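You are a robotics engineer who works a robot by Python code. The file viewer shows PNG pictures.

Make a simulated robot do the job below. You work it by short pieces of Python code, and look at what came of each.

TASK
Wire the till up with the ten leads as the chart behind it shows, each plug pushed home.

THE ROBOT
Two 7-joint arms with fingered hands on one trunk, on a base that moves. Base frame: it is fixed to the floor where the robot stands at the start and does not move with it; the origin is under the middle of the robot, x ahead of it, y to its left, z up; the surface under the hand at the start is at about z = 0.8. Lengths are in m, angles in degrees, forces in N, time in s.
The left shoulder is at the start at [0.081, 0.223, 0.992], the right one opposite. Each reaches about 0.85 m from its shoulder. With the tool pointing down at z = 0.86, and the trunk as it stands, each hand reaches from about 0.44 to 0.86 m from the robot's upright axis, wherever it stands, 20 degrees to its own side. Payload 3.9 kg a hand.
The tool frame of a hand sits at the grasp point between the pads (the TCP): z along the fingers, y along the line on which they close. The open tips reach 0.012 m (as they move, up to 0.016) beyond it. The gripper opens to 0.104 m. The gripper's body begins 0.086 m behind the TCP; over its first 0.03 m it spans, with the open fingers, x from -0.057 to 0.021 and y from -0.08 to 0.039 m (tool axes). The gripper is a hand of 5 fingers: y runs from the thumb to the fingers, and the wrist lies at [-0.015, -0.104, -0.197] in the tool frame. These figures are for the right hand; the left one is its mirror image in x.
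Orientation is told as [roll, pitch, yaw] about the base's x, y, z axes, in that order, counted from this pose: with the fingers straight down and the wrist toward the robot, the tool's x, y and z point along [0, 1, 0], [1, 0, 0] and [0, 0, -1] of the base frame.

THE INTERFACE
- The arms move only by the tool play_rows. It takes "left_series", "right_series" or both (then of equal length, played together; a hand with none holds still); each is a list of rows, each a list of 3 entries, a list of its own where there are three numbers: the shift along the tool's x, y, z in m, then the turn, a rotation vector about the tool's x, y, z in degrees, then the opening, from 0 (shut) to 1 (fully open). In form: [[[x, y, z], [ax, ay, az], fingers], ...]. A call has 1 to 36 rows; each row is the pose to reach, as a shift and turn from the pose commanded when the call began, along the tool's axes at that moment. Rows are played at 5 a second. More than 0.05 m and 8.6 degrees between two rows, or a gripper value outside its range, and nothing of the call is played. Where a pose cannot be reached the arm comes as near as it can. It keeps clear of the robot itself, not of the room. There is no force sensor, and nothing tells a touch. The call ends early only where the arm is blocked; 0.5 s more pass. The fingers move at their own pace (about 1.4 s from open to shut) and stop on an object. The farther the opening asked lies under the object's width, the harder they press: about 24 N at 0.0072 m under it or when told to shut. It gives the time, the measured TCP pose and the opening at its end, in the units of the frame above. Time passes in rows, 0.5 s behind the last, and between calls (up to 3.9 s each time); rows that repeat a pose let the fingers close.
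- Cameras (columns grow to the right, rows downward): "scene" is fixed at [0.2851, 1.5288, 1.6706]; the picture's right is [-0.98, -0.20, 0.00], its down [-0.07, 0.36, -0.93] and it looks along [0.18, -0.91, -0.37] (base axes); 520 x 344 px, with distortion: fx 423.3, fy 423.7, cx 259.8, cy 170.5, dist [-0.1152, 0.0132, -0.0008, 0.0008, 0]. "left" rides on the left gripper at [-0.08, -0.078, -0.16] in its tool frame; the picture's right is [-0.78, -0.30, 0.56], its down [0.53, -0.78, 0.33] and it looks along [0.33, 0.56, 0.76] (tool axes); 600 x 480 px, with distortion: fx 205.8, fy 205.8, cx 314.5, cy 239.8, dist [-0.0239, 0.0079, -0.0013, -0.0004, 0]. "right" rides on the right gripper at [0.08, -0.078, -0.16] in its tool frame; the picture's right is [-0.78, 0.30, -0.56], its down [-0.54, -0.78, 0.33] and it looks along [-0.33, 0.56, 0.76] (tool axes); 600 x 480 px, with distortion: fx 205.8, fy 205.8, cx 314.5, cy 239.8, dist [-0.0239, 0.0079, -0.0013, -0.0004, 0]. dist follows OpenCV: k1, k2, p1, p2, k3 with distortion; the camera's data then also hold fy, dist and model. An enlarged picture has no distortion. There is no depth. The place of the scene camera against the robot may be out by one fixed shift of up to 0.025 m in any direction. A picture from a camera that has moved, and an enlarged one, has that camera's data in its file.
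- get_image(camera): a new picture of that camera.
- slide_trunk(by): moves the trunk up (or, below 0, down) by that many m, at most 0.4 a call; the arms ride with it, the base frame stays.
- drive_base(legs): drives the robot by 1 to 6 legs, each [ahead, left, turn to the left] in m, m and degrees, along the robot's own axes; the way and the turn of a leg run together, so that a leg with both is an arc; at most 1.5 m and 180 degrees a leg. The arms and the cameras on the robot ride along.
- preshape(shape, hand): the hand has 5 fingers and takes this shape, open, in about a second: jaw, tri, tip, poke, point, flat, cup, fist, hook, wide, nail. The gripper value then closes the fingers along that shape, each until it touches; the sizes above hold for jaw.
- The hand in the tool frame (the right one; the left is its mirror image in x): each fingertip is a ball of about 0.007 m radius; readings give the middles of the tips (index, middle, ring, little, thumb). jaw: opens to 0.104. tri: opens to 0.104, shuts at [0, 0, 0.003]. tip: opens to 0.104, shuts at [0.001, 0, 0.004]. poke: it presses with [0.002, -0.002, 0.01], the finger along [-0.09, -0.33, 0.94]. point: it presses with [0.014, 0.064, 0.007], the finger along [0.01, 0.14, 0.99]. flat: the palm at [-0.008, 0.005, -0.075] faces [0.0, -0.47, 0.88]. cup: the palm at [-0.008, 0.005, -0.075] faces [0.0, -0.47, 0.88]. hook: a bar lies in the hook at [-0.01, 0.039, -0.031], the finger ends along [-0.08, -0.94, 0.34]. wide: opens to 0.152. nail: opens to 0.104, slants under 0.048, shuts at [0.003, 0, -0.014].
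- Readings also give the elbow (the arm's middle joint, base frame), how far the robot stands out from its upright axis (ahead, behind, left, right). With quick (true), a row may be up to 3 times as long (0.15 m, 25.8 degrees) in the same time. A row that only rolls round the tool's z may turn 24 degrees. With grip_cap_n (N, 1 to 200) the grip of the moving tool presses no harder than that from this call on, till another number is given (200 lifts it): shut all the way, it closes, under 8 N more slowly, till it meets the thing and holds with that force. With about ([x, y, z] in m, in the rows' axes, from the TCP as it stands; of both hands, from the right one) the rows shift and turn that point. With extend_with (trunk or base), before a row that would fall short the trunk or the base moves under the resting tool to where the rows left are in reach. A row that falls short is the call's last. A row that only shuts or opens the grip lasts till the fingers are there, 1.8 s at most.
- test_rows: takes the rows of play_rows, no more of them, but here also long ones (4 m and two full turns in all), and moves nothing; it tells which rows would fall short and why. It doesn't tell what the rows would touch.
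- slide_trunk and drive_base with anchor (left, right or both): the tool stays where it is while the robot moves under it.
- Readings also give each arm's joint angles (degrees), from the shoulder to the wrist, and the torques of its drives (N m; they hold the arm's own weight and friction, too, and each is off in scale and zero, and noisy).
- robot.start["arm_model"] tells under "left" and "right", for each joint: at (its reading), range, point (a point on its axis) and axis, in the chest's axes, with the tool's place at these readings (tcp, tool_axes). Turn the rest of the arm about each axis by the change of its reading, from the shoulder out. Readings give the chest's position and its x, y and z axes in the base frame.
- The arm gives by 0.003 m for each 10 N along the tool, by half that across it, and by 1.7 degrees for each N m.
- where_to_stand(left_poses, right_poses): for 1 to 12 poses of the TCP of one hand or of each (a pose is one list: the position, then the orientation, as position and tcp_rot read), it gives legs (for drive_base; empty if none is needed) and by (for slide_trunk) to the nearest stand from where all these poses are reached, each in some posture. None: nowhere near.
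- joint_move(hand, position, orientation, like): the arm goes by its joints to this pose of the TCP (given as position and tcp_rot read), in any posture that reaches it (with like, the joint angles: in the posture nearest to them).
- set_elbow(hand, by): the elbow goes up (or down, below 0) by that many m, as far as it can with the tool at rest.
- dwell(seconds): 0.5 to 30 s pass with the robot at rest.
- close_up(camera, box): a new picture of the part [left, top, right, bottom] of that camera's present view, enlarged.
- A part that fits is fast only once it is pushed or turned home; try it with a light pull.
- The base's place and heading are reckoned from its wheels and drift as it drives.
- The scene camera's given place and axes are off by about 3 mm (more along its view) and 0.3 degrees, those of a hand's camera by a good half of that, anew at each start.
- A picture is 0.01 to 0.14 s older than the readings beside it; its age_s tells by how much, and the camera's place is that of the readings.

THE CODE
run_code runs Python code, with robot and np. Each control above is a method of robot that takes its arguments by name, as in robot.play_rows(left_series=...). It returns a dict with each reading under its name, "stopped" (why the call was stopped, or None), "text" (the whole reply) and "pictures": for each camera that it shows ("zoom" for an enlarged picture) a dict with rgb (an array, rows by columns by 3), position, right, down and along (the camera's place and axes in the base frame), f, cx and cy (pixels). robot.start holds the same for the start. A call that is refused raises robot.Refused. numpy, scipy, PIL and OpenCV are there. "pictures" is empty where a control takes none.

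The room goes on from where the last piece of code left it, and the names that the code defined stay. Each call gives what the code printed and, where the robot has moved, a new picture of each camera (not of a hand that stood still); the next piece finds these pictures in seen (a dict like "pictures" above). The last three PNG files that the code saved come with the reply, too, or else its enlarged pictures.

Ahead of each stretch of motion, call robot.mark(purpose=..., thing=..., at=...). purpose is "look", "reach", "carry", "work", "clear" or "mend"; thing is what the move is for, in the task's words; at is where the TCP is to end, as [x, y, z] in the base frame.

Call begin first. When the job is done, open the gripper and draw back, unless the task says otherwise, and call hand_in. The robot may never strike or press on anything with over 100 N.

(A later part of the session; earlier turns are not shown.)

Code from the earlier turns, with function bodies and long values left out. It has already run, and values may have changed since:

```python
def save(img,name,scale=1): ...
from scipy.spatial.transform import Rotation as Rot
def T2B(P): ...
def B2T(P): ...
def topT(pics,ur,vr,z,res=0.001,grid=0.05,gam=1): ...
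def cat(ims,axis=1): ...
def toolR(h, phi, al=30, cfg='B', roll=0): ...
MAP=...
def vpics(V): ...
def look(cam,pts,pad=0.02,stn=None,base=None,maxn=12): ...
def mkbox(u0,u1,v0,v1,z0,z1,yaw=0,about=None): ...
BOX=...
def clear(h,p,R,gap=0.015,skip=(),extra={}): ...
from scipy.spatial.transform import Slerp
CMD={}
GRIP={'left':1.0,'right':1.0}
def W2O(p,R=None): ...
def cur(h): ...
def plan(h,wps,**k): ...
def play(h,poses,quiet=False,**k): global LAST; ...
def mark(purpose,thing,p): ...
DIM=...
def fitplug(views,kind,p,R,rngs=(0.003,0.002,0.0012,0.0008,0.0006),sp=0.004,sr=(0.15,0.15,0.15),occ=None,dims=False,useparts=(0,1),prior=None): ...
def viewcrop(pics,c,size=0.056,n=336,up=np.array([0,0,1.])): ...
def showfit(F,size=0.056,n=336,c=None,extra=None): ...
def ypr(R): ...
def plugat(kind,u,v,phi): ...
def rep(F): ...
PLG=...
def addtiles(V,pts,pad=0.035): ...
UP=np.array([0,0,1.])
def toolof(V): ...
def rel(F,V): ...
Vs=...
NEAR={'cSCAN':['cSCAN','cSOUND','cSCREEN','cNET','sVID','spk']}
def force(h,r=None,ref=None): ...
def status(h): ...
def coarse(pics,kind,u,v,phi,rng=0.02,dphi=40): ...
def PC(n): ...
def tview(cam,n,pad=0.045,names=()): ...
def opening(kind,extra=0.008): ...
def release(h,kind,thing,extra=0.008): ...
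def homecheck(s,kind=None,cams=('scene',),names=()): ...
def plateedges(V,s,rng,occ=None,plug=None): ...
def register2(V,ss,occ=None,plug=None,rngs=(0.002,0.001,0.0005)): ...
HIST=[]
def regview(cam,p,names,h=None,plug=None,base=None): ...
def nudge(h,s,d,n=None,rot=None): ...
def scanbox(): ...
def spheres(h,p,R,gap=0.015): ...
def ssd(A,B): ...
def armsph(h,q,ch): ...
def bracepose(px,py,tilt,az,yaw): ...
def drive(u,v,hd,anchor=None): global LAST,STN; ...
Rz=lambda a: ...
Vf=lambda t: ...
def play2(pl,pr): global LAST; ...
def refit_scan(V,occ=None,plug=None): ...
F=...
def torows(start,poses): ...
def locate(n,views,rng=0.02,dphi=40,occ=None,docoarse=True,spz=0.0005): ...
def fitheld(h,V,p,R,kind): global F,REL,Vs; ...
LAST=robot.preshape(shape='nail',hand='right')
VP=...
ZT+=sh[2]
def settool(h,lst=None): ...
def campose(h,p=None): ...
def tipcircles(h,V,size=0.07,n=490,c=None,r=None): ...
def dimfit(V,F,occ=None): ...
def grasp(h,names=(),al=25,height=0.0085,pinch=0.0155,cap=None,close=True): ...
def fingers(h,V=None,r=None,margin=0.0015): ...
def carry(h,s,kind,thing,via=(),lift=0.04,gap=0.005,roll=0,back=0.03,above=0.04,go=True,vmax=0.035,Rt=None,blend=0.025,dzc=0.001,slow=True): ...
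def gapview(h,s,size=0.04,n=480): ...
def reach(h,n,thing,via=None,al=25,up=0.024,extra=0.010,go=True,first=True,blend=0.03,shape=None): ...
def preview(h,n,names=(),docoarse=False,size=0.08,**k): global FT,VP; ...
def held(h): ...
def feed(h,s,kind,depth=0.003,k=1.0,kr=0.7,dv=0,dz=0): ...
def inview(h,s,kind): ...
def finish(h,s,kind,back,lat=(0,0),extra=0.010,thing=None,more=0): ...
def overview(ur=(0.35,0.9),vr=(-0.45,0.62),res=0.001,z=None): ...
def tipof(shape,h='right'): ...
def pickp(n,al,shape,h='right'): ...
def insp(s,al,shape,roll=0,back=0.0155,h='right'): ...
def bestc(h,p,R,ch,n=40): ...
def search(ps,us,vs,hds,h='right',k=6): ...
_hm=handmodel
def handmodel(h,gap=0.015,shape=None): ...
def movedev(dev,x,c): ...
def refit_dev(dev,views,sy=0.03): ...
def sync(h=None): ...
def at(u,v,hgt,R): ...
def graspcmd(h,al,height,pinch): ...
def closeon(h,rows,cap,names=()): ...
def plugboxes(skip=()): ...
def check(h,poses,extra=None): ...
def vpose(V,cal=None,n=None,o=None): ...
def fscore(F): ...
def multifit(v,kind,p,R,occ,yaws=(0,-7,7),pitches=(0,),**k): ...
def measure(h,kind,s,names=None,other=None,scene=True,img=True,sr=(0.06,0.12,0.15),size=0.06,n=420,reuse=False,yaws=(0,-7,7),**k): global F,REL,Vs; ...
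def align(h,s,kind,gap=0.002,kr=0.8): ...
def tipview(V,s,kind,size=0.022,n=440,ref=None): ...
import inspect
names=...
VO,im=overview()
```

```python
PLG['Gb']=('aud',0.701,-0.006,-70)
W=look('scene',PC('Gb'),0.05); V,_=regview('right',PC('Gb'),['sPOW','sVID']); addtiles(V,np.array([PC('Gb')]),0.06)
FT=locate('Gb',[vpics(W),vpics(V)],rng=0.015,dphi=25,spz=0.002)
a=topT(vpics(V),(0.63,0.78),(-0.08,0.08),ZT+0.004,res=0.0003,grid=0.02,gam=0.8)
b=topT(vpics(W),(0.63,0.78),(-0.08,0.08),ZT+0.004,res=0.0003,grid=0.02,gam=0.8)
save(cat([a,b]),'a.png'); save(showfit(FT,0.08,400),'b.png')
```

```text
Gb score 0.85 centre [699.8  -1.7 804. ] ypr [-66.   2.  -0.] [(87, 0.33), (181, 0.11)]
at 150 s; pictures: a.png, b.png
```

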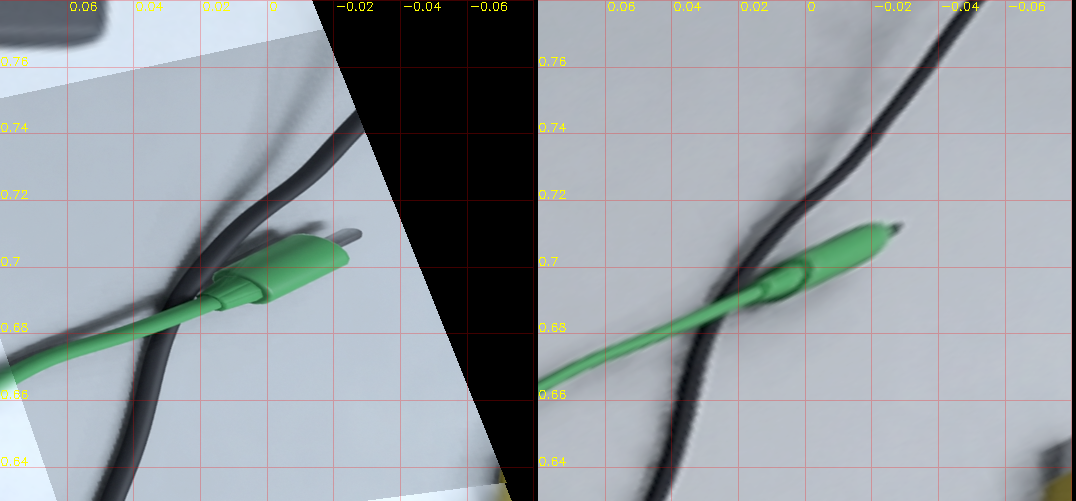

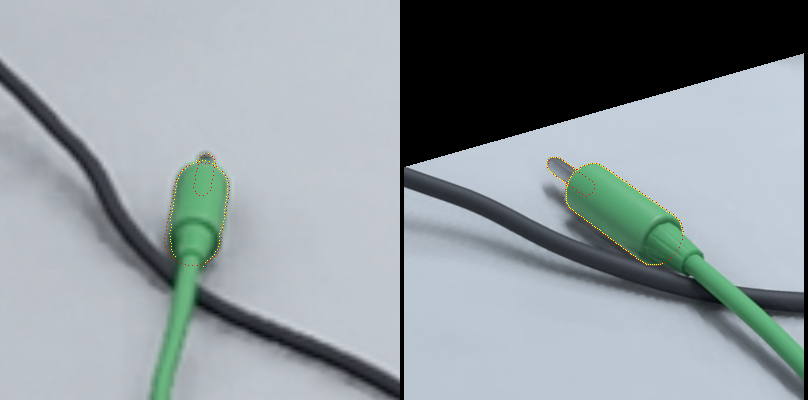

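```python
S,N=handmodel('right',0.021)
p,R=pickp('Gb',24,'nail'); p=p-UP*0.0025
P=B2T(p+S[:,:3]@R.T); kind,u,v,phi=PLG['Gb']; d=np.array([np.cos(np.radians(phi)),np.sin(np.radians(phi)),0]); l=np.array([-d[1],d[0],0])
for x,s,n in zip(P,S,N):
    if x[2]-s[3]-ZT<0.03: print(n,'fwd %.1f left %.1f h %.1f r %.1f bottom %.1f'%(((x-[u,v,0])@d)*1000,((x-[u,v,0])@l)*1000,(x[2]-ZT)*1000,s[3]*1000,(x[2]-s[3]-ZT)*1000))
print(np.round(LAST['right_fingertips'],4),LAST['right_finger_gap'])
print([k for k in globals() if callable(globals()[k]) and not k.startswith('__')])
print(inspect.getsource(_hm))
```

```text
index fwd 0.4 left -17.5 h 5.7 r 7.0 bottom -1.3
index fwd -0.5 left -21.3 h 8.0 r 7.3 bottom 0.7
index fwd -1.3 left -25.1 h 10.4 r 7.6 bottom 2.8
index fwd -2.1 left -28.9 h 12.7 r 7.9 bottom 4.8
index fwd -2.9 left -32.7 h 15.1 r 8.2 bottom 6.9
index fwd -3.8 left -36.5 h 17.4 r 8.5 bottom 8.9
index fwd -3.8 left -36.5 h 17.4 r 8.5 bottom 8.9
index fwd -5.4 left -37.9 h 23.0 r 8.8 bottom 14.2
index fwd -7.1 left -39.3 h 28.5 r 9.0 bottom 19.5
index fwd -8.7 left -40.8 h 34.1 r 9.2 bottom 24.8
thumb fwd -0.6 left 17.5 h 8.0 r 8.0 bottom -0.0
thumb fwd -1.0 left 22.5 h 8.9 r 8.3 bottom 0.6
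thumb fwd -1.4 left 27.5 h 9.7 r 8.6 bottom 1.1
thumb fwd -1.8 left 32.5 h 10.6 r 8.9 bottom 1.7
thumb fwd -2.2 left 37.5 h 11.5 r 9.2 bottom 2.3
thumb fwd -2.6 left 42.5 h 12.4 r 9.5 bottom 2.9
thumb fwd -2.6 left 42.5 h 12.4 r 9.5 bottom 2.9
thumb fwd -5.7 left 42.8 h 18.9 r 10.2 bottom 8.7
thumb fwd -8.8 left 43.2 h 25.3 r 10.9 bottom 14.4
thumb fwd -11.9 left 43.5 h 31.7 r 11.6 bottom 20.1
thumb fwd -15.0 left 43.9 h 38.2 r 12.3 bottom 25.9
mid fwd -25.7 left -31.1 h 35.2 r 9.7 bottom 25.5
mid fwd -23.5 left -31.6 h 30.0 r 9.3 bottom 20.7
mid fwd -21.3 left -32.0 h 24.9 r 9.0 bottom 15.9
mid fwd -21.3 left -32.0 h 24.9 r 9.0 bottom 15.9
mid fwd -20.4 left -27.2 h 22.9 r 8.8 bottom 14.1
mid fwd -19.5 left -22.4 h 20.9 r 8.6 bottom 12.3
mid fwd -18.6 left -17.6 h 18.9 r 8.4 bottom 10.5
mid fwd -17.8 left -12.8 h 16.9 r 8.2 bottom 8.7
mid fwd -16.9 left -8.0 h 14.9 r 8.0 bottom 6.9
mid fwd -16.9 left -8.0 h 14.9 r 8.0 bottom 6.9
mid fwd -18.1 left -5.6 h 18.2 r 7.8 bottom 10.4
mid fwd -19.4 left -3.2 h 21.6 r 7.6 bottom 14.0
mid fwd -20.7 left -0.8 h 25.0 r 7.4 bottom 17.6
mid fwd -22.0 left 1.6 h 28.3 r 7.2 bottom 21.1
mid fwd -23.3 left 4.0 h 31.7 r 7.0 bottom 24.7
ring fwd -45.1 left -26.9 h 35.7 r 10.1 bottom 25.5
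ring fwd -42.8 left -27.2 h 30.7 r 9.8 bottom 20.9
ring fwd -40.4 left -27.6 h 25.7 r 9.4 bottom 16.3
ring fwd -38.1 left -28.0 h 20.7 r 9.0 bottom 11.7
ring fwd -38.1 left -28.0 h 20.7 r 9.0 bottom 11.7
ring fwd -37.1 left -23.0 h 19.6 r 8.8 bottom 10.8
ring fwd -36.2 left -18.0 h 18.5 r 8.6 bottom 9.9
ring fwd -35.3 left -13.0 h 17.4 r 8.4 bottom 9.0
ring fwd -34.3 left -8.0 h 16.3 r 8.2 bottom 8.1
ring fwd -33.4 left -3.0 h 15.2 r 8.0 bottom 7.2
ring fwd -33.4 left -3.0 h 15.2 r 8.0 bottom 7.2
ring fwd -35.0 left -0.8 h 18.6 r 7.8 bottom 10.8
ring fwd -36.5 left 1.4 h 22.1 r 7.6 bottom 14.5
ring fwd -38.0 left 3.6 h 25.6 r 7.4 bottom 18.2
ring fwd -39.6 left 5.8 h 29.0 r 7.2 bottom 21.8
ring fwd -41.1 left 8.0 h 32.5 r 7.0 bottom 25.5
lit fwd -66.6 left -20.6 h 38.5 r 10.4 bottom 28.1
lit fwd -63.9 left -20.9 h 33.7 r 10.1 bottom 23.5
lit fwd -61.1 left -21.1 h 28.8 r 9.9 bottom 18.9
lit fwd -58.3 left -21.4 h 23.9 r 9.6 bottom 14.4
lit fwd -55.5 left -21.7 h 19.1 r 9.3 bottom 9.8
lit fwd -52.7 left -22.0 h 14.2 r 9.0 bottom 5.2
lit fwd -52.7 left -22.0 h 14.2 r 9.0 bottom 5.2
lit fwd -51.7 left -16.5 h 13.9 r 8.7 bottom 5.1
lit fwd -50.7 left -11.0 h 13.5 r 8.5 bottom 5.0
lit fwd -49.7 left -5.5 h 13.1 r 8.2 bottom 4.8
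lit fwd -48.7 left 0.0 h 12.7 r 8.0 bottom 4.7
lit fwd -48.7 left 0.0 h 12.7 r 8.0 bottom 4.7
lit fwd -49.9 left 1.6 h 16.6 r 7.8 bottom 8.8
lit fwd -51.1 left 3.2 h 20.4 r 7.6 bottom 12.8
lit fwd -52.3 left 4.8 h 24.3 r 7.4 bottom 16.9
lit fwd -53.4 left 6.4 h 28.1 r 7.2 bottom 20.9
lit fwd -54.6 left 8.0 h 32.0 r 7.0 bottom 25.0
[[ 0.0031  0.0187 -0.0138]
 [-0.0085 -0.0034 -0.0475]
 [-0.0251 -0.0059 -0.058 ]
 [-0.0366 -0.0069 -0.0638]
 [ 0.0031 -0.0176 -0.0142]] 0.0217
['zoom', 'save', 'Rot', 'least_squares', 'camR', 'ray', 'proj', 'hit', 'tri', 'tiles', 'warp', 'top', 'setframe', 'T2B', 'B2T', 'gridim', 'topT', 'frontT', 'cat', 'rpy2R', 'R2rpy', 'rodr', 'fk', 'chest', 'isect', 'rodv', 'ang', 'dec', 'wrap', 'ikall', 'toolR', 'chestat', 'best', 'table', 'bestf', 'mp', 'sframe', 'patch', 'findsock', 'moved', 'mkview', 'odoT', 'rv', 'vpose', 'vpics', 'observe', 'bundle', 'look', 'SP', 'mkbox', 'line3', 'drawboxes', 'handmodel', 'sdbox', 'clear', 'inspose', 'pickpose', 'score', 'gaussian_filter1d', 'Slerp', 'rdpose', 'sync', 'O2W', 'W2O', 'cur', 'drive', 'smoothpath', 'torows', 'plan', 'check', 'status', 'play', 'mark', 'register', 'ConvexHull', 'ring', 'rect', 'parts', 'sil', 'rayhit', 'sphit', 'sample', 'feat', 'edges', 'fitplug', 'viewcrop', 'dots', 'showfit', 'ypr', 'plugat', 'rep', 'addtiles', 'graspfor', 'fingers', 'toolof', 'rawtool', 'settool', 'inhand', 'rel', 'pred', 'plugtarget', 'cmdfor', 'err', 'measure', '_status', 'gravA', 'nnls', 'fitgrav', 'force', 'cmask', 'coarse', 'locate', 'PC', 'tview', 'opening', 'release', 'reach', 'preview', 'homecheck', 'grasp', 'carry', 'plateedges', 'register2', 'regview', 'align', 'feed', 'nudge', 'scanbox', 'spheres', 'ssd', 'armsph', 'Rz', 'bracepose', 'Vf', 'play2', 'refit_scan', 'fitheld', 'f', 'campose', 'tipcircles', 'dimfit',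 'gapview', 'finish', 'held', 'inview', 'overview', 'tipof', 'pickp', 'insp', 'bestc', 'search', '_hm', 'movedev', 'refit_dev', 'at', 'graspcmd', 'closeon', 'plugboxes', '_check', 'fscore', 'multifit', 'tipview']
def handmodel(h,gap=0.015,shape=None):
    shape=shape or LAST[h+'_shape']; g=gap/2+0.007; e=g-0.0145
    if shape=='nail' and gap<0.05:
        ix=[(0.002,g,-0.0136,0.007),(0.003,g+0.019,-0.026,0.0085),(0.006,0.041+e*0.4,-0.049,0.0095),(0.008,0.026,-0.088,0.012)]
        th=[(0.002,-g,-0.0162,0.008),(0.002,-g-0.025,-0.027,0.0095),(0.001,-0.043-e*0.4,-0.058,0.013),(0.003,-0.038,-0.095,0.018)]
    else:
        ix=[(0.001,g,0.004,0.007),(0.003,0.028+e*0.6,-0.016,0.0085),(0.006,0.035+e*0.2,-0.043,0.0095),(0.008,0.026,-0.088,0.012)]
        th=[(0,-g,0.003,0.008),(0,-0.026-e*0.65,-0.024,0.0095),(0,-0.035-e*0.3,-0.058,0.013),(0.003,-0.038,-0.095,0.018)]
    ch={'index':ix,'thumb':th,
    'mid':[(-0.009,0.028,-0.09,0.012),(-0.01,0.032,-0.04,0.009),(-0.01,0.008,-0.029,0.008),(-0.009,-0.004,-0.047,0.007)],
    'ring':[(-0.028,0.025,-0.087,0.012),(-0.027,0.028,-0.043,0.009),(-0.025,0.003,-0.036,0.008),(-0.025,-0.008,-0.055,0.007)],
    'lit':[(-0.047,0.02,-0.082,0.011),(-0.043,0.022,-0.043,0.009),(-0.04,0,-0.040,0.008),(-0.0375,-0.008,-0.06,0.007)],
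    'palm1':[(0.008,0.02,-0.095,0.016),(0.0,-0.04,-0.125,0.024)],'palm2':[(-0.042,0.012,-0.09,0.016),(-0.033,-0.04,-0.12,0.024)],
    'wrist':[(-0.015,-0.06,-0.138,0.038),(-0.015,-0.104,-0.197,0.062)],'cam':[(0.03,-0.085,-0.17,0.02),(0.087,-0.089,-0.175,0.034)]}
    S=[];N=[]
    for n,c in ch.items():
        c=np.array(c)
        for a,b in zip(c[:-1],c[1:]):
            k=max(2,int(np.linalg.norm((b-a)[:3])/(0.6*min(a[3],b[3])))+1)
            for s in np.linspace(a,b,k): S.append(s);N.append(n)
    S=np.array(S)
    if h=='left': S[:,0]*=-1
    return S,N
at 150 s; pictures: none, as the robot has not moved
```

```python
def gpose(n,fwd=0,left=0,hh=0.0065,al=24,roll=0,dyaw=0,h='right',shape=None,pinch=0.0155):
    kind,u,v,phi=PLG[n]; p,R=plugat(kind,u,v,phi); gR=toolR(h,phi+dyaw,al,'B',roll); c=p+R[:,0]*(fwd-pinch)+R[:,1]*left; c[2]=ZT+hh
    return c-gR@tipof(shape or LAST[h+'_shape'],h),gR
def go(h,w,purpose,thing,at=None,ok=None,**k):
    kk={x:k.pop(x) for x in list(k) if x in('grip_cap_n',)}
    poses=plan(h,w,**k); t=check(h,poses)
    if 'every row' in t['text'] and ok!=False: mark(purpose,thing,poses[-1][0] if at is None else at); play(h,poses,**kk); return True
    return poses
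h='right'; cp,cR=cur(h); g=opening('aud',0.010)
p1,R1=gpose('Gb',0.045,0,0.034,al=14,roll=-6)
print(B2T(p1))
sl=Slerp([0,1],Rot.from_matrix([cR,R1]))
w=[(cp-cR[:,2]*0.018+UP*0.025,cR,GRIP[h]),(T2B([0.70,0.26,0.89]),sl(0.25).as_matrix(),g),(T2B([0.70,0.0,0.87]),sl(0.9).as_matrix(),g),(p1,R1,g)]
ok=go(h,w,'reach','free plug of the green lead',at=gpose('Gb')[0],blend=0.03)
print(ok if ok is True else 'no')
im=preview(h,'Gb',['pSCREEN','pROUTER','pPRN','rNET','rPOW'],size=0.1)
addtiles(VP,T2B([[0.74,-0.02,0.805],[0.7,0.03,0.805],[0.77,-0.04,0.81]]),0.03)
W=look('scene',PC('Gb'),0.06)
a=topT(vpics(VP),(0.63,0.80),(-0.08,0.08),ZT+0.003,res=0.0003,grid=0.02,gam=0.8)
b=topT(vpics(W),(0.63,0.80),(-0.08,0.08),ZT+0.003,res=0.0003,grid=0.02,gam=0.8)
save(cat([a,b]),'a.png'); print(B2T(vpose(VP)[0]),B2T(vpose(W)[0]))
```

```text
[ 0.71627738 -0.04242483  0.81842659]
15 rows; min clear ((25.7, 'table', 'thumb'), 14) end (25.7, 'table', 'thumb') | every row is in reach
right t 154.1 at [715.6 -41.3 820. ] err [-0.7  1.1  1.6] [-0.1 -0.3  0.3] gap 21.1 idx [  3.1  18.7 -13.8] th [  3.1 -17.6 -14.2] q [58, 76, -110, 9, -75, 97, -40] 
   F [-1.9 -1.1 -3.6]
True
  ['pSCREEN', 'pROUTER', 'pPRN'] [ 1.  -1.1  1. ]
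Gb score 1.00 centre [ 7.004e+02 -2.000e-01  8.043e+02] ypr [-67.1   0.1  -0. ] [(32, 0.21)]
[ 0.82270375 -0.03616771  0.98947482] [-0.13527516  1.53961662  1.67629729]
at 154 s; pictures: scene, right, a.png
```

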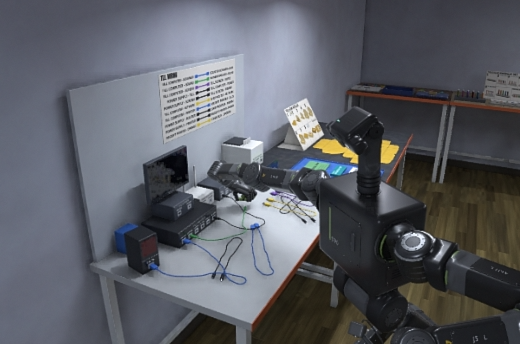

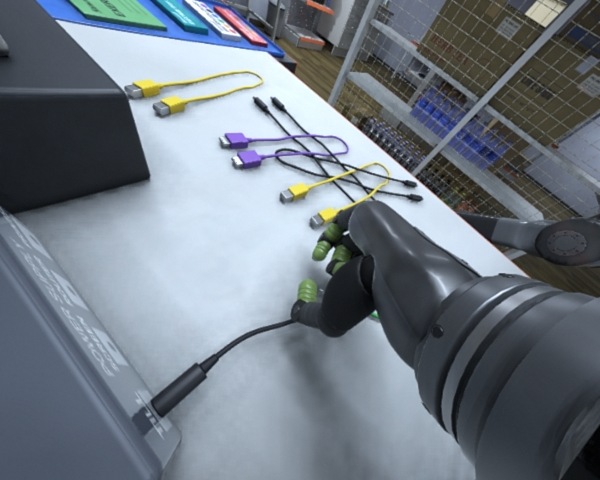

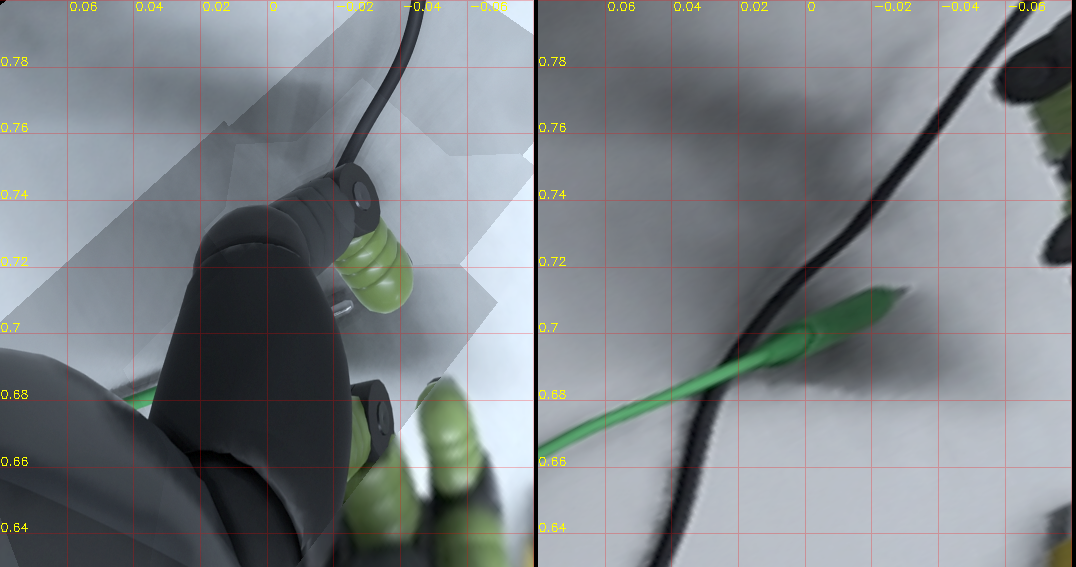

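```python
def plugbox(n):
    kind,u,v,phi=PLG[n]; L,W,H,l=DIM[kind][:4]
    return {n:mkbox(u-L/2,u+L/2,v-W/2,v+W/2,ZT,ZT+H,phi,(u,v)),n+'pin':mkbox(u+L/2,u+L/2+l,v-DIM[kind][4]/2,v+DIM[kind][4]/2,ZT,ZT+H/2+DIM[kind][5]/2,phi,(u,v))}
w=[gpose('Gb',0.057,-0.020,0.022,al=12,roll=-6),gpose('Gb',0.057,-0.020,0.0115,al=10,roll=-6),gpose('Gb',0.040,-0.001,0.0105,al=10,roll=-6),gpose('Gb',0.02,0.001,0.010,al=12,roll=-5),gpose('Gb',-0.001,0.0,0.0090,al=18,roll=-2)]
poses=plan(h,w,vmax=0.016,wmax=6,acc=2,blend=0.008)
pb=plugbox('Gb')
for p,R,g in poses:
    c=clear(h,p,R,0.021,extra=pb); print((B2T(p)*1000).round(0),[x for x in c if x[1] in('Gb','Gbpin','table')][:3])
```

```text
[713. -46. 816.] [(23.1, 'table', 'thumb'), (24.3, 'Gbpin', 'thumb'), (27.2, 'Gb', 'lit')]
[706. -55. 809.] [(16.7, 'table', 'thumb'), (22.1, 'Gbpin', 'thumb'), (22.8, 'Gb', 'lit')]
[703. -57. 797.] [(4.0, 'table', 'thumb'), (13.6, 'Gb', 'lit'), (17.8, 'Gbpin', 'thumb')]
[710. -43. 795.] [(2.5, 'table', 'thumb'), (8.6, 'Gb', 'ring'), (10.2, 'Gbpin', 'thumb')]
[710. -27. 795.] [(2.1, 'table', 'thumb'), (4.0, 'Gb', 'mid'), (8.1, 'Gbpin', 'thumb')]
[705. -12. 794.] [(2.0, 'table', 'thumb'), (2.6, 'Gb', 'mid'), (8.4, 'Gbpin', 'index')]
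[701.  -3. 794.] [(1.4, 'Gb', 'mid'), (1.9, 'table', 'thumb'), (12.7, 'Gbpin', 'thumb')]
[699.   1. 794.] [(1.8, 'table', 'index'), (2.9, 'Gb', 'mid'), (15.4, 'Gbpin', 'thumb')]
at 154 s; pictures: none, as the robot has not moved
```

```python
ref=LAST
mark('reach','free plug of the green lead',gpose('Gb')[0]); play(h,poses); print(force(h,LAST,ref)[0])
im=preview(h,'Gb',['pSCREEN','pROUTER','pPRN','rNET','rPOW'],size=0.1)
W=look('scene',PC('Gb'),0.06)
save(cat([viewcrop(vpics(VP),PC('Gb'),0.12,500)[0],viewcrop(vpics(W),PC('Gb'),0.12,500)[0]]),'a.png'); save(im,'b.png')
```

```text
right t 154.6 at [716.6 -41.2 819.6] err [ 16.9 -41.9  26.1] [2.  5.1 1.1] gap 21.1 idx [  3.1  18.7 -13.8] th [  3.1 -17.6 -14.2] q [58, 75, -109, 8, -75, 97, -40] 
   F [-1.2 -0.5 -2.2]
[0.7 0.6 1.4]
  [] [0. 0. 0.]
Gb score 1.00 centre [6.991e+02 2.000e-01 8.044e+02] ypr [-66.1   0.2  -0. ] [(31, 0.31)]
at 155 s; pictures: scene, a.png, b.png
```

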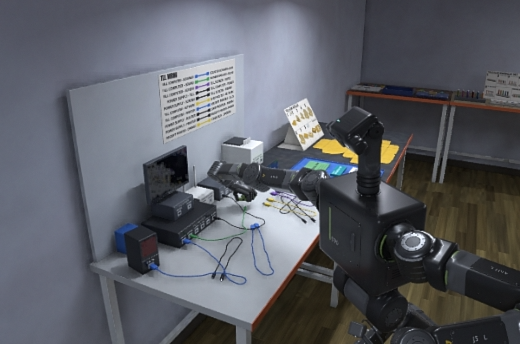

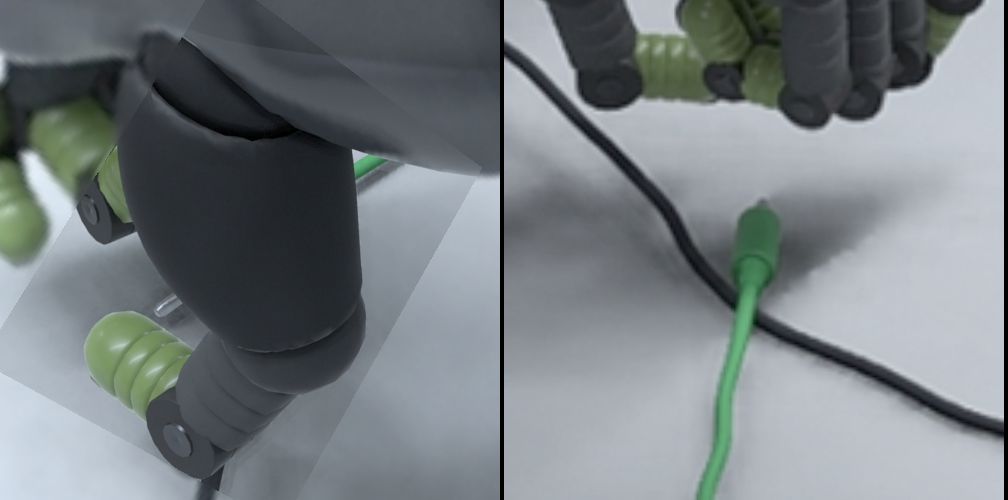

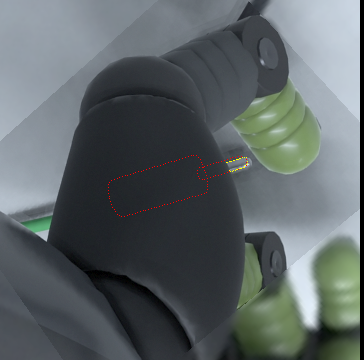

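```python
def play(h,poses,quiet=False,**k):
    global LAST
    while poses:
        ch=poses[:36]; poses=poses[36:]
        r=robot.play_rows(**{h+'_series':torows(cur(h),ch)},**k); LAST=r
        CMD[h]=W2O(*ch[-1][:2]); GRIP[h]=ch[-1][2]
        if r['stopped'] or 'out of reach' in r['text'] or 'short by' in r['text']:
            status(h); print([l for l in r['text'].split('\n') if 'reach' in l or 'short' in l or 'block' in l]); sync(h); raise RuntimeError('stopped')
    if not quiet: status(h)
    return r
sync(h); print(B2T(cur(h)[0]))
PLG['Gb']=('aud',0.7002,-0.0005,-66.5)
w=[gpose('Gb',0.055,-0.016,0.022,al=14,roll=-5,dyaw=12),gpose('Gb',0.055,-0.018,0.0115,al=13,roll=-5,dyaw=14),gpose('Gb',0.040,-0.001,0.0105,al=12,roll=-5,dyaw=13),gpose('Gb',0.02,0.001,0.010,al=13,roll=-5,dyaw=7),gpose('Gb',-0.001,0.0,0.0090,al=18,roll=-2)]
poses=plan(h,w,vmax=0.016,wmax=7,acc=2,blend=0.008)
pb=plugbox('Gb')
for p,R,g in poses:
    c=clear(h,p,R,0.021,extra=pb); print((B2T(p)*1000).round(0),[x for x in c if x[1] in('Gb','Gbpin','table')][:3])
t=check(h,poses)
```

```text
[ 0.71492633 -0.04238041  0.81849143]
[713. -45. 816.] [(23.3, 'table', 'thumb'), (23.4, 'Gbpin', 'thumb'), (27.1, 'Gb', 'lit')]
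[709. -53. 810.] [(17.2, 'table', 'thumb'), (19.1, 'Gbpin', 'thumb'), (23.4, 'Gb', 'lit')]
[705. -55. 797.] [(4.6, 'table', 'thumb'), (11.4, 'Gbpin', 'thumb'), (18.5, 'Gb', 'lit')]
[711. -41. 795.] [(2.8, 'table', 'thumb'), (6.6, 'Gbpin', 'thumb'), (9.3, 'Gb', 'ring')]
[710. -27. 795.] [(2.2, 'table', 'thumb'), (4.1, 'Gb', 'mid'), (7.9, 'Gbpin', 'thumb')]
[705. -12. 794.] [(2.0, 'table', 'thumb'), (2.5, 'Gb', 'mid'), (8.4, 'Gbpin', 'index')]
[701.  -3. 794.] [(1.5, 'Gb', 'mid'), (1.9, 'table', 'thumb'), (12.7, 'Gbpin', 'index')]
[699.   0. 794.] [(1.8, 'table', 'index'), (2.9, 'Gb', 'mid'), (15.4, 'Gbpin', 'thumb')]
8 rows; min clear ((1.8, 'table', 'index'), 7) end (1.8, 'table', 'index') | every row is in reach
at 155 s; pictures: scene
```

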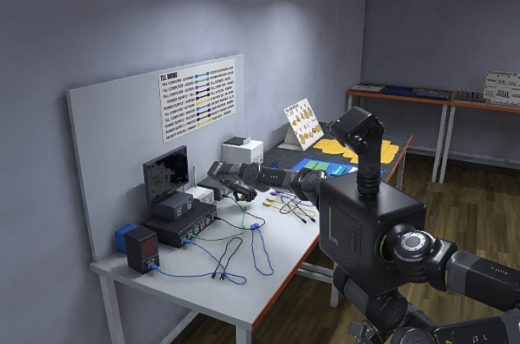

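```python
ref=LAST
mark('reach','free plug of the green lead',gpose('Gb')[0]); play(h,poses); print(force(h,LAST,ref)[0])
im=preview(h,'Gb',['pSCREEN','pROUTER','pPRN','rNET','rPOW'],size=0.1)
W=look('scene',PC('Gb'),0.06)
save(cat([viewcrop(vpics(VP),PC('Gb'),0.12,500)[0],viewcrop(vpics(W),PC('Gb'),0.12,500)[0]]),'a.png'); save(im,'b.png')
```

```text
right t 157.2 at [700.9   3.1 794.6] err [1.6 2.8 1.1] [-0.1 -0.2 -0.1] gap 21.7 idx [  3.1  18.7 -13.8] th [  2.9 -19.2 -15.3] q [69, 91, -106, 49, -88, 93, -10] 
   F [-1.4  0.7 -1.5]
[-0.   0.  -0.7]
  [] [0. 0. 0.]
Gb score 1.00 centre [703.5   1.6 804.4] ypr [-70.1   0.2  -0. ] [(8, 0.03)]
at 157 s; pictures: scene, right, a.png, b.png
```

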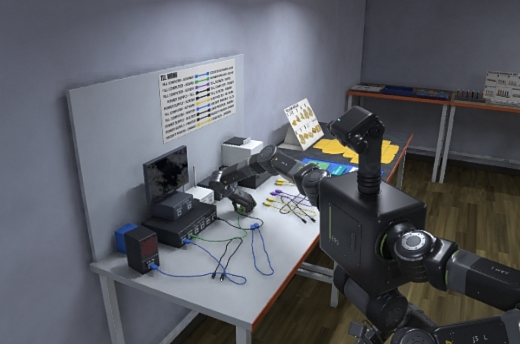

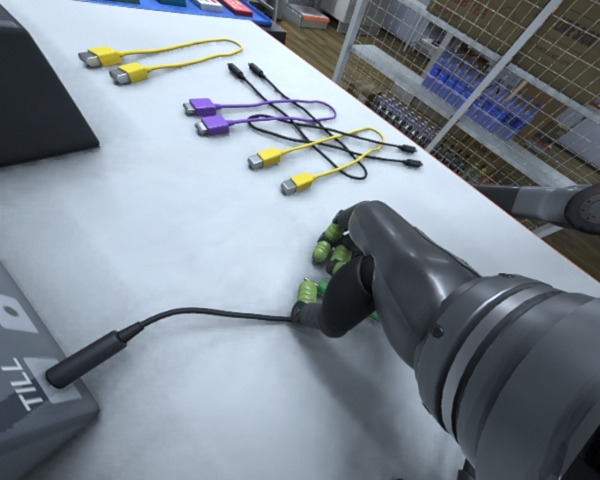

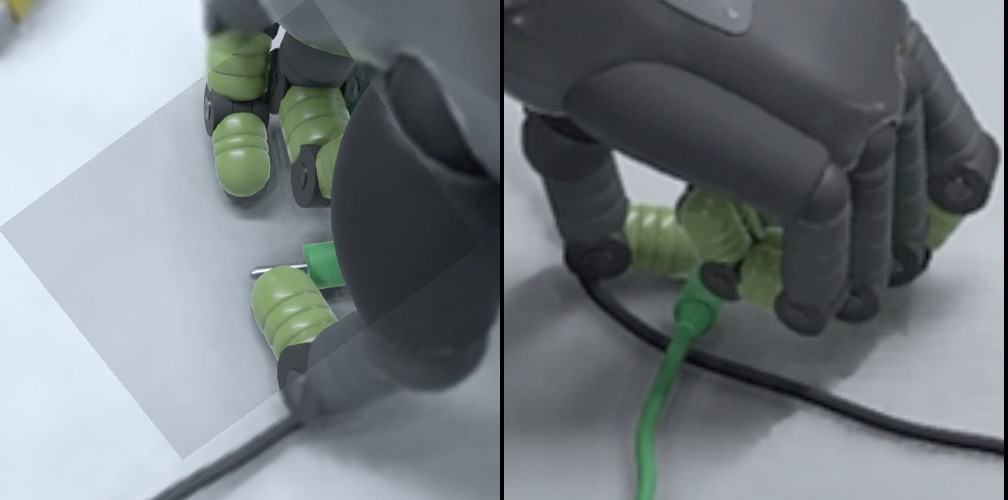

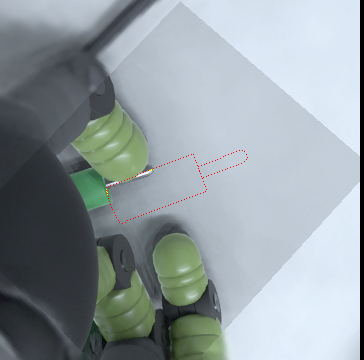

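```python
PLG['Gb']=('aud',0.7002-0.389*0.026+0.006,-0.0005+0.921*0.026+0.003,-68)
addtiles(VP,np.array([PC('Gb')]),0.03)
FT=locate('Gb',[vpics(VP),vpics(W)],rng=0.008,dphi=15,occ=fingers(h,VP),docoarse=False,spz=0.001)
save(showfit(FT,0.07,480),'a.png')
tp,tR=toolof(VP); ft=np.array(LAST[h+'_fingertips']); 
for f_ in ft: print((FT['R'].T@(tp+tR@f_-FT['p'])*1000).round(1))
```

```text
Gb score 1.00 centre [698.6  28.9 802.3] ypr [-59.7  -2.6  -0.2] [(35, 0.24), (14, 0.26)]
[  6.8 -31.    4.5]
[-10.6  -5.8  33.1]
[-27.3  -0.5  35.4]
[-39.8   2.5  40.7]
[10.6  6.7  4.6]
at 157 s; pictures: a.png
```

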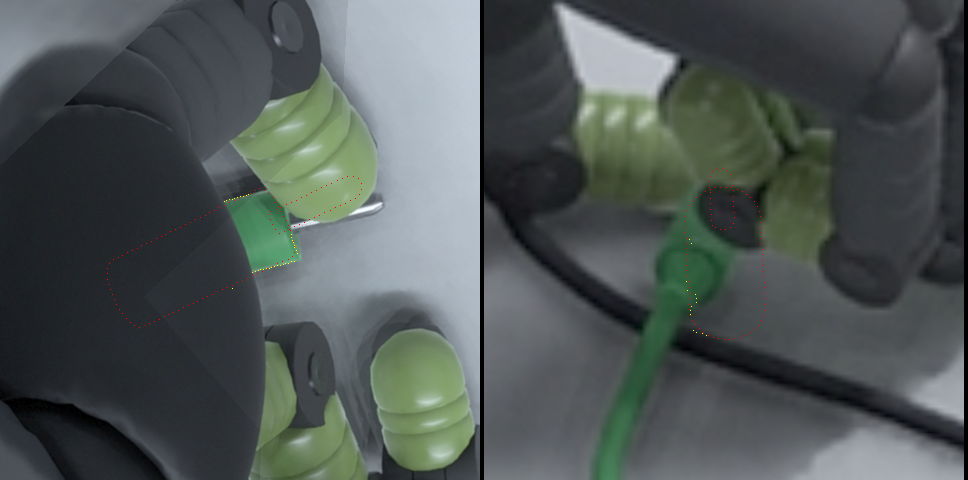

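```python
best_=None
for dv_ in(-0.003,0,0.003):
  for ph in(-74,-80):
    kind='aud'; face=np.array([0.7045,0.0165+dv_]); d=np.array([np.cos(np.radians(ph)),np.sin(np.radians(ph))]); c=face-d*0.0128
    G=fitplug([vpics(VP),vpics(W)],kind,*plugat(kind,c[0],c[1],ph),sp=np.array([0.005,0.005,0.001]),sr=(0.02,0.04,0.15),occ=fingers(h,VP,margin=-0.001),rngs=(0.003,0.002,0.0012,0.0008,0.0006))
    print(dv_,ph,(B2T(G['p'])*1000).round(1),ypr(G['R']).round(1),G['st'])
    sc=sum(x[0] for x in G['st'])
    if best_ is None or sc>best_[0]: best_=(sc,G)
FT=best_[1]; save(showfit(FT,0.07,480),'a.png')
for f_ in ft: print((FT['R'].T@(tp+tR@f_-FT['p'])*1000).round(1))
```

```text
-0.003 -74 [705.8  16.4 804.3] [-72.3   5.2   0.1] [(85, 0.08), (40, 0.29)]
-0.003 -80 [705.8  16.4 804.3] [-72.3   5.2   0.3] [(87, 0.08), (40, 0.28)]
0 -74 [705.8  16.4 804.3] [-72.3   5.2   0.1] [(85, 0.08), (40, 0.29)]
0 -80 [705.8  16.4 804.3] [-72.3   5.2   0.3] [(87, 0.08), (40, 0.28)]
0.003 -74 [705.8  16.4 804.3] [-72.2   5.    0.1] [(87, 0.08), (40, 0.28)]
0.003 -80 [705.8  16.4 804.3] [-72.3   5.2   0.3] [(87, 0.08), (40, 0.28)]
[ 11.2 -29.    4.7]
[-14.9  -8.2  30.1]
[-32.6  -6.8  29.9]
[-46.   -6.5  33.5]
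[6.6 8.7 4.2]
at 157 s; pictures: a.png
```

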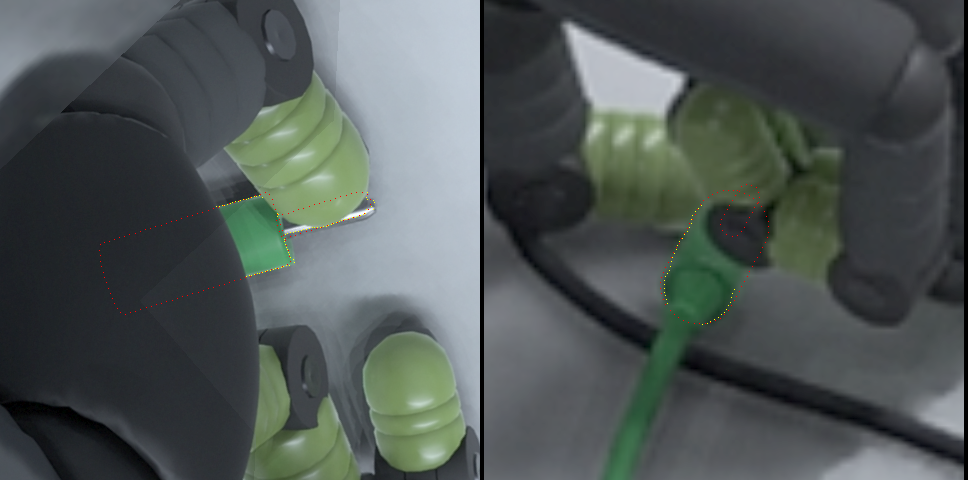

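```python
c=B2T(FT['p']-FT['R'][:,0]*0.0128); PLG['Gb']=('aud',c[0],c[1],-72.3)
cp,cR=cur(h); off=cp-toolof(VP)[0]; print(B2T(off)*1000)
def sh(x,o): return (x[0]+o*[1,1,0],x[1])+tuple(x[2:])
g2=opening('aud',0.012)
w=[sh(gpose('Gb',0.026,0.002,0.009,al=18,roll=-2,dyaw=3),off)+(g2,),sh(gpose('Gb',0.012,0.0025,0.009,al=18,roll=-2),off),sh(gpose('Gb',0.0,0.002,0.0085,al=20,roll=-1),off)]
ref=LAST
r=go(h,w,'reach','free plug of the green lead',vmax=0.009,wmax=5,acc=1.5,blend=0.004); print(force(h,LAST,ref)[0])
VP,_=regview(h,PC('Gb'),[]); addtiles(VP,np.array([PC('Gb')]),0.034); W=look('scene',PC('Gb'),0.06)
FT=fitplug([vpics(VP),vpics(W)],'aud',FT['p'],FT['R'],sp=np.array([0.005,0.005,0.001]),sr=(0.02,0.08,0.15),occ=fingers(h,VP),rngs=(0.004,0.003,0.002,0.0012,0.0008,0.0006)); rep(FT)
save(showfit(FT,0.09,480),'a.png')
tp,tR=toolof(VP); ft=np.array(LAST[h+'_fingertips'])
for f_ in ft[[0,4]]: print((FT['R'].T@(tp+tR@f_-FT['p'])*1000).round(1))
```

```text
[ 0.39164037 -2.30695316  0.41519333]
6 rows; min clear ((1.0, 'table', 'index'), 5) end (1.0, 'table', 'index') | every row is in reach
right t 159.2 at [704.1  27.2 793.8] err [-0.   0.8  0.7] [ 0.1 -0.4 -0.3] gap 24.0 idx [  3.4  19.4 -13.1] th [  2.6 -19.4 -15. ] q [70, 88, -105, 47, -86, 96, -3] 
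   F [-1.4  2.6 -3.9]
[ 0.   1.9 -2.6]
aud [702.   18.7 804.5] ypr [-75.5   4.2   0.1] sd [0.47 0.29 0.94] [0.6 4.2 2. ] [(80, 0.01), (0, 0.0)] [25.6 11.  11.  13.8  3.4  3.4]
[ -8.  -15.    0.9]
[-11.3  23.7   1.7]
at 159 s; pictures: scene, right, a.png
```

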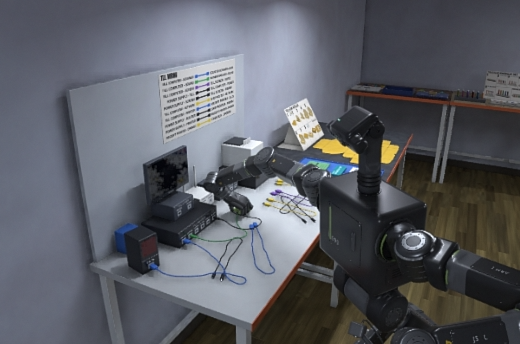

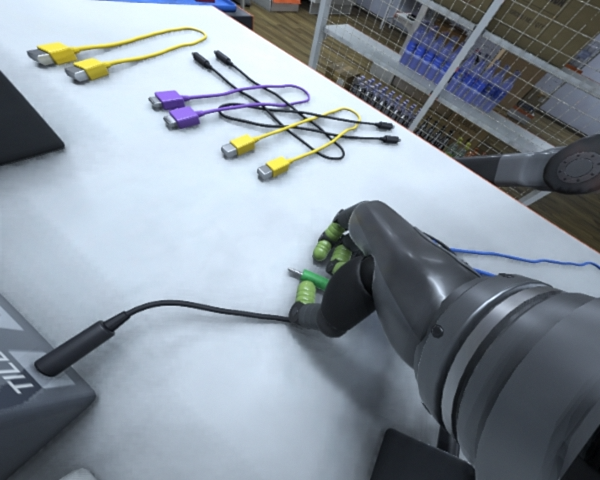

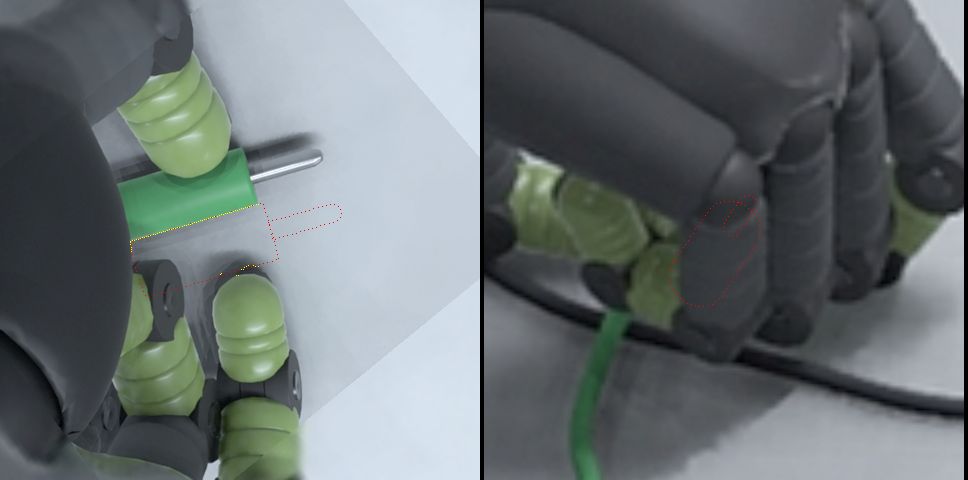

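```python
FT=fitplug([vpics(VP)],'aud',FT['p']+FT['R'][:,1]*0.011,FT['R'],sp=np.array([0.005,0.005,0.0007]),sr=(0.02,0.05,0.15),occ=fingers(h,VP),rngs=(0.002,0.0012,0.0008,0.0006)); rep(FT)
for f_ in ft[[0,4]]: print((FT['R'].T@(tp+tR@f_-FT['p'])*1000).round(1))
a0=showfit(FT,0.06,360)
tg,R=graspcmd(h,23,0.0064,0.017); tg=tg-FT['R'][:,1]*0.002; cp,cR=cur(h); print(B2T(tg-cp)*1000)
rows=plan(h,[(cp+FT['R'][:,1]*0.003+(tg-cp)*0.2,cR),(tg,R)],vmax=0.007,wmax=5,acc=1.5,blend=0.002)
t=check(h,rows)
if 'every row' in t['text']:
    im=closeon(h,rows,8); save(cat([a0,im]),'a.png')
```

```text
aud [713.   22.6 803.4] ypr [-75.1   3.1   0. ] sd [0.26 0.09 0.57] [0.6 1.3 0.6] [(169, 0.03)] [25.6 11.  11.  13.8  3.4  3.4]
[ -7.2 -26.6   2.1]
[-10.3  12.1   3.1]
[ 3.1205205   8.76862832 -0.32996835]
3 rows; min clear ((0.3, 'table', 'index'), 2) end (0.3, 'table', 'index') | every row is in reach
right t 161.3 at [708.2  35.9 793.6] err [1.  0.8 0.8] [-0.3 -0.1 -0.2] gap 5.4 idx [  3.6   8.3 -13.9] th [  3.3 -14.5 -14.7] q [70, 86, -105, 48, -87, 97, 2] 
   F [-0.9  0.7 -5.2]
  dF [ 0.6 -1.9 -1.4]
aud [713.4  24.4 803. ] ypr [-71.8   0.7   0.1] sd [0.24 0.07 0.51] [0.6 0.9 0.4] [(160, 0.11)] [25.6 11.  11.  13.8  3.4  3.4]
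  in hand [15.  -2.7 -4.3] tool z 793.1
at 161 s; pictures: scene, right, a.png
```

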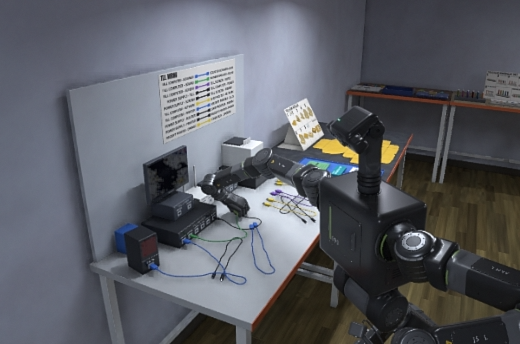

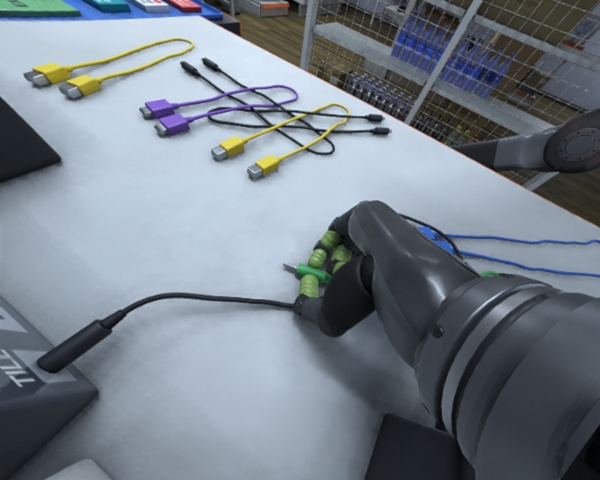

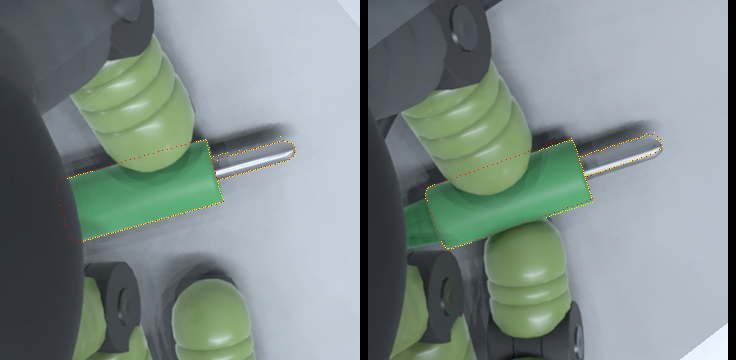

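```python
for s,L,F_,V_ in HIST[-9:]:
    if L['right_shape']=='nail':
        r_=rel(F_,V_[0]); ftt=np.array(L['right_fingertips']); tp,tR=toolof(V_[0])
        print(s,L['t'],L['right_finger_gap'],(ftt[[0,4]]*1000).round(1).tolist(),(r_[0]*1000).round(1),[(F_['R'].T@(tp+tR@f_-F_['p'])*1000).round(1).tolist() for f_ in ftt[[0,4]]])
tp,tR=toolof(Vs[0]); ft=np.array(LAST[h+'_fingertips'])
print([(F['R'].T@(tp+tR@f_-F['p'])*1000).round(1).tolist() for f_ in ft[[0,4]]], [B2T(tp+tR@f_)[2]-ZT for f_ in ft[[0,4]]])
W=look('scene',F['p'],0.06)
save(cat([viewcrop(vpics(Vs[0]),F['p']-F['R'][:,0]*0.015,0.1,500)[0],viewcrop(vpics(W),F['p']-F['R'][:,0]*0.015,0.14,500)[0]]),'a.png')
```

```text
cPOW 96.7 0.0065 [[4.2, 10.3, -12.4], [2.6, -13.2, -14.8]] [16.5 -0.7 -4.5] [[-14.3, -11.4, 1.9], [-17.3, 12.0, 3.5]]
cPOW 98.2 0.0069 [[3.7, 9.3, -14.3], [2.6, -13.2, -14.8]] [13.9 -0.4 -4.6] [[-13.0, -10.1, 4.6], [-14.9, 12.4, 4.6]]
cPOW 99.2 0.0059 [[3.7, 9.3, -14.3], [2.0, -12.1, -15.8]] [13.2  0.  -4.3] [[-12.8, -9.4, 4.7], [-15.3, 11.9, 5.4]]
cPOW 100.4 0.0059 [[3.7, 9.3, -14.3], [1.2, -12.0, -16.5]] [12.3  0.7 -2.4] [[-13.3, -8.7, 6.2], [-16.6, 12.6, 7.0]]
pTILL 113.7 0.0075 [[2.8, 10.3, -14.3], [3.8, -13.3, -15.5]] [16.1  0.2 -3.7] [[-15.7, -10.8, 5.4], [-16.3, 12.8, 6.9]]
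pTILL 115.5 0.0076 [[2.8, 10.3, -14.3], [1.3, -13.3, -16.2]] [11.7  1.9 -0.9] [[-11.9, -9.5, 9.9], [-16.0, 13.8, 11.3]]
cSOUND 142.7 0.0044 [[3.6, 7.7, -12.9], [2.3, -13.2, -16.2]] [15.2 -1.7 -1.8] [[-14.6, -10.9, 3.8], [-19.4, 9.6, 6.0]]
cSOUND 142.7 0.0044 [[3.6, 7.7, -12.9], [2.3, -13.2, -16.2]] [15.6 -3.3 -1.6] [[-17.0, -9.1, 4.4], [-17.2, 11.9, 6.8]]
cSOUND 144.1 0.0039 [[4.7, 7.3, -13.1], [2.8, -11.9, -15.1]] [17.3 -3.3 -2.2] [[-17.1, -8.5, 4.9], [-17.2, 10.9, 5.9]]
[[-14.9, -10.2, 4.2], [-14.3, 12.6, 4.7]] [np.float64(0.008479663228390888), np.float64(0.008967852219647576)]
at 161 s; pictures: a.png
```

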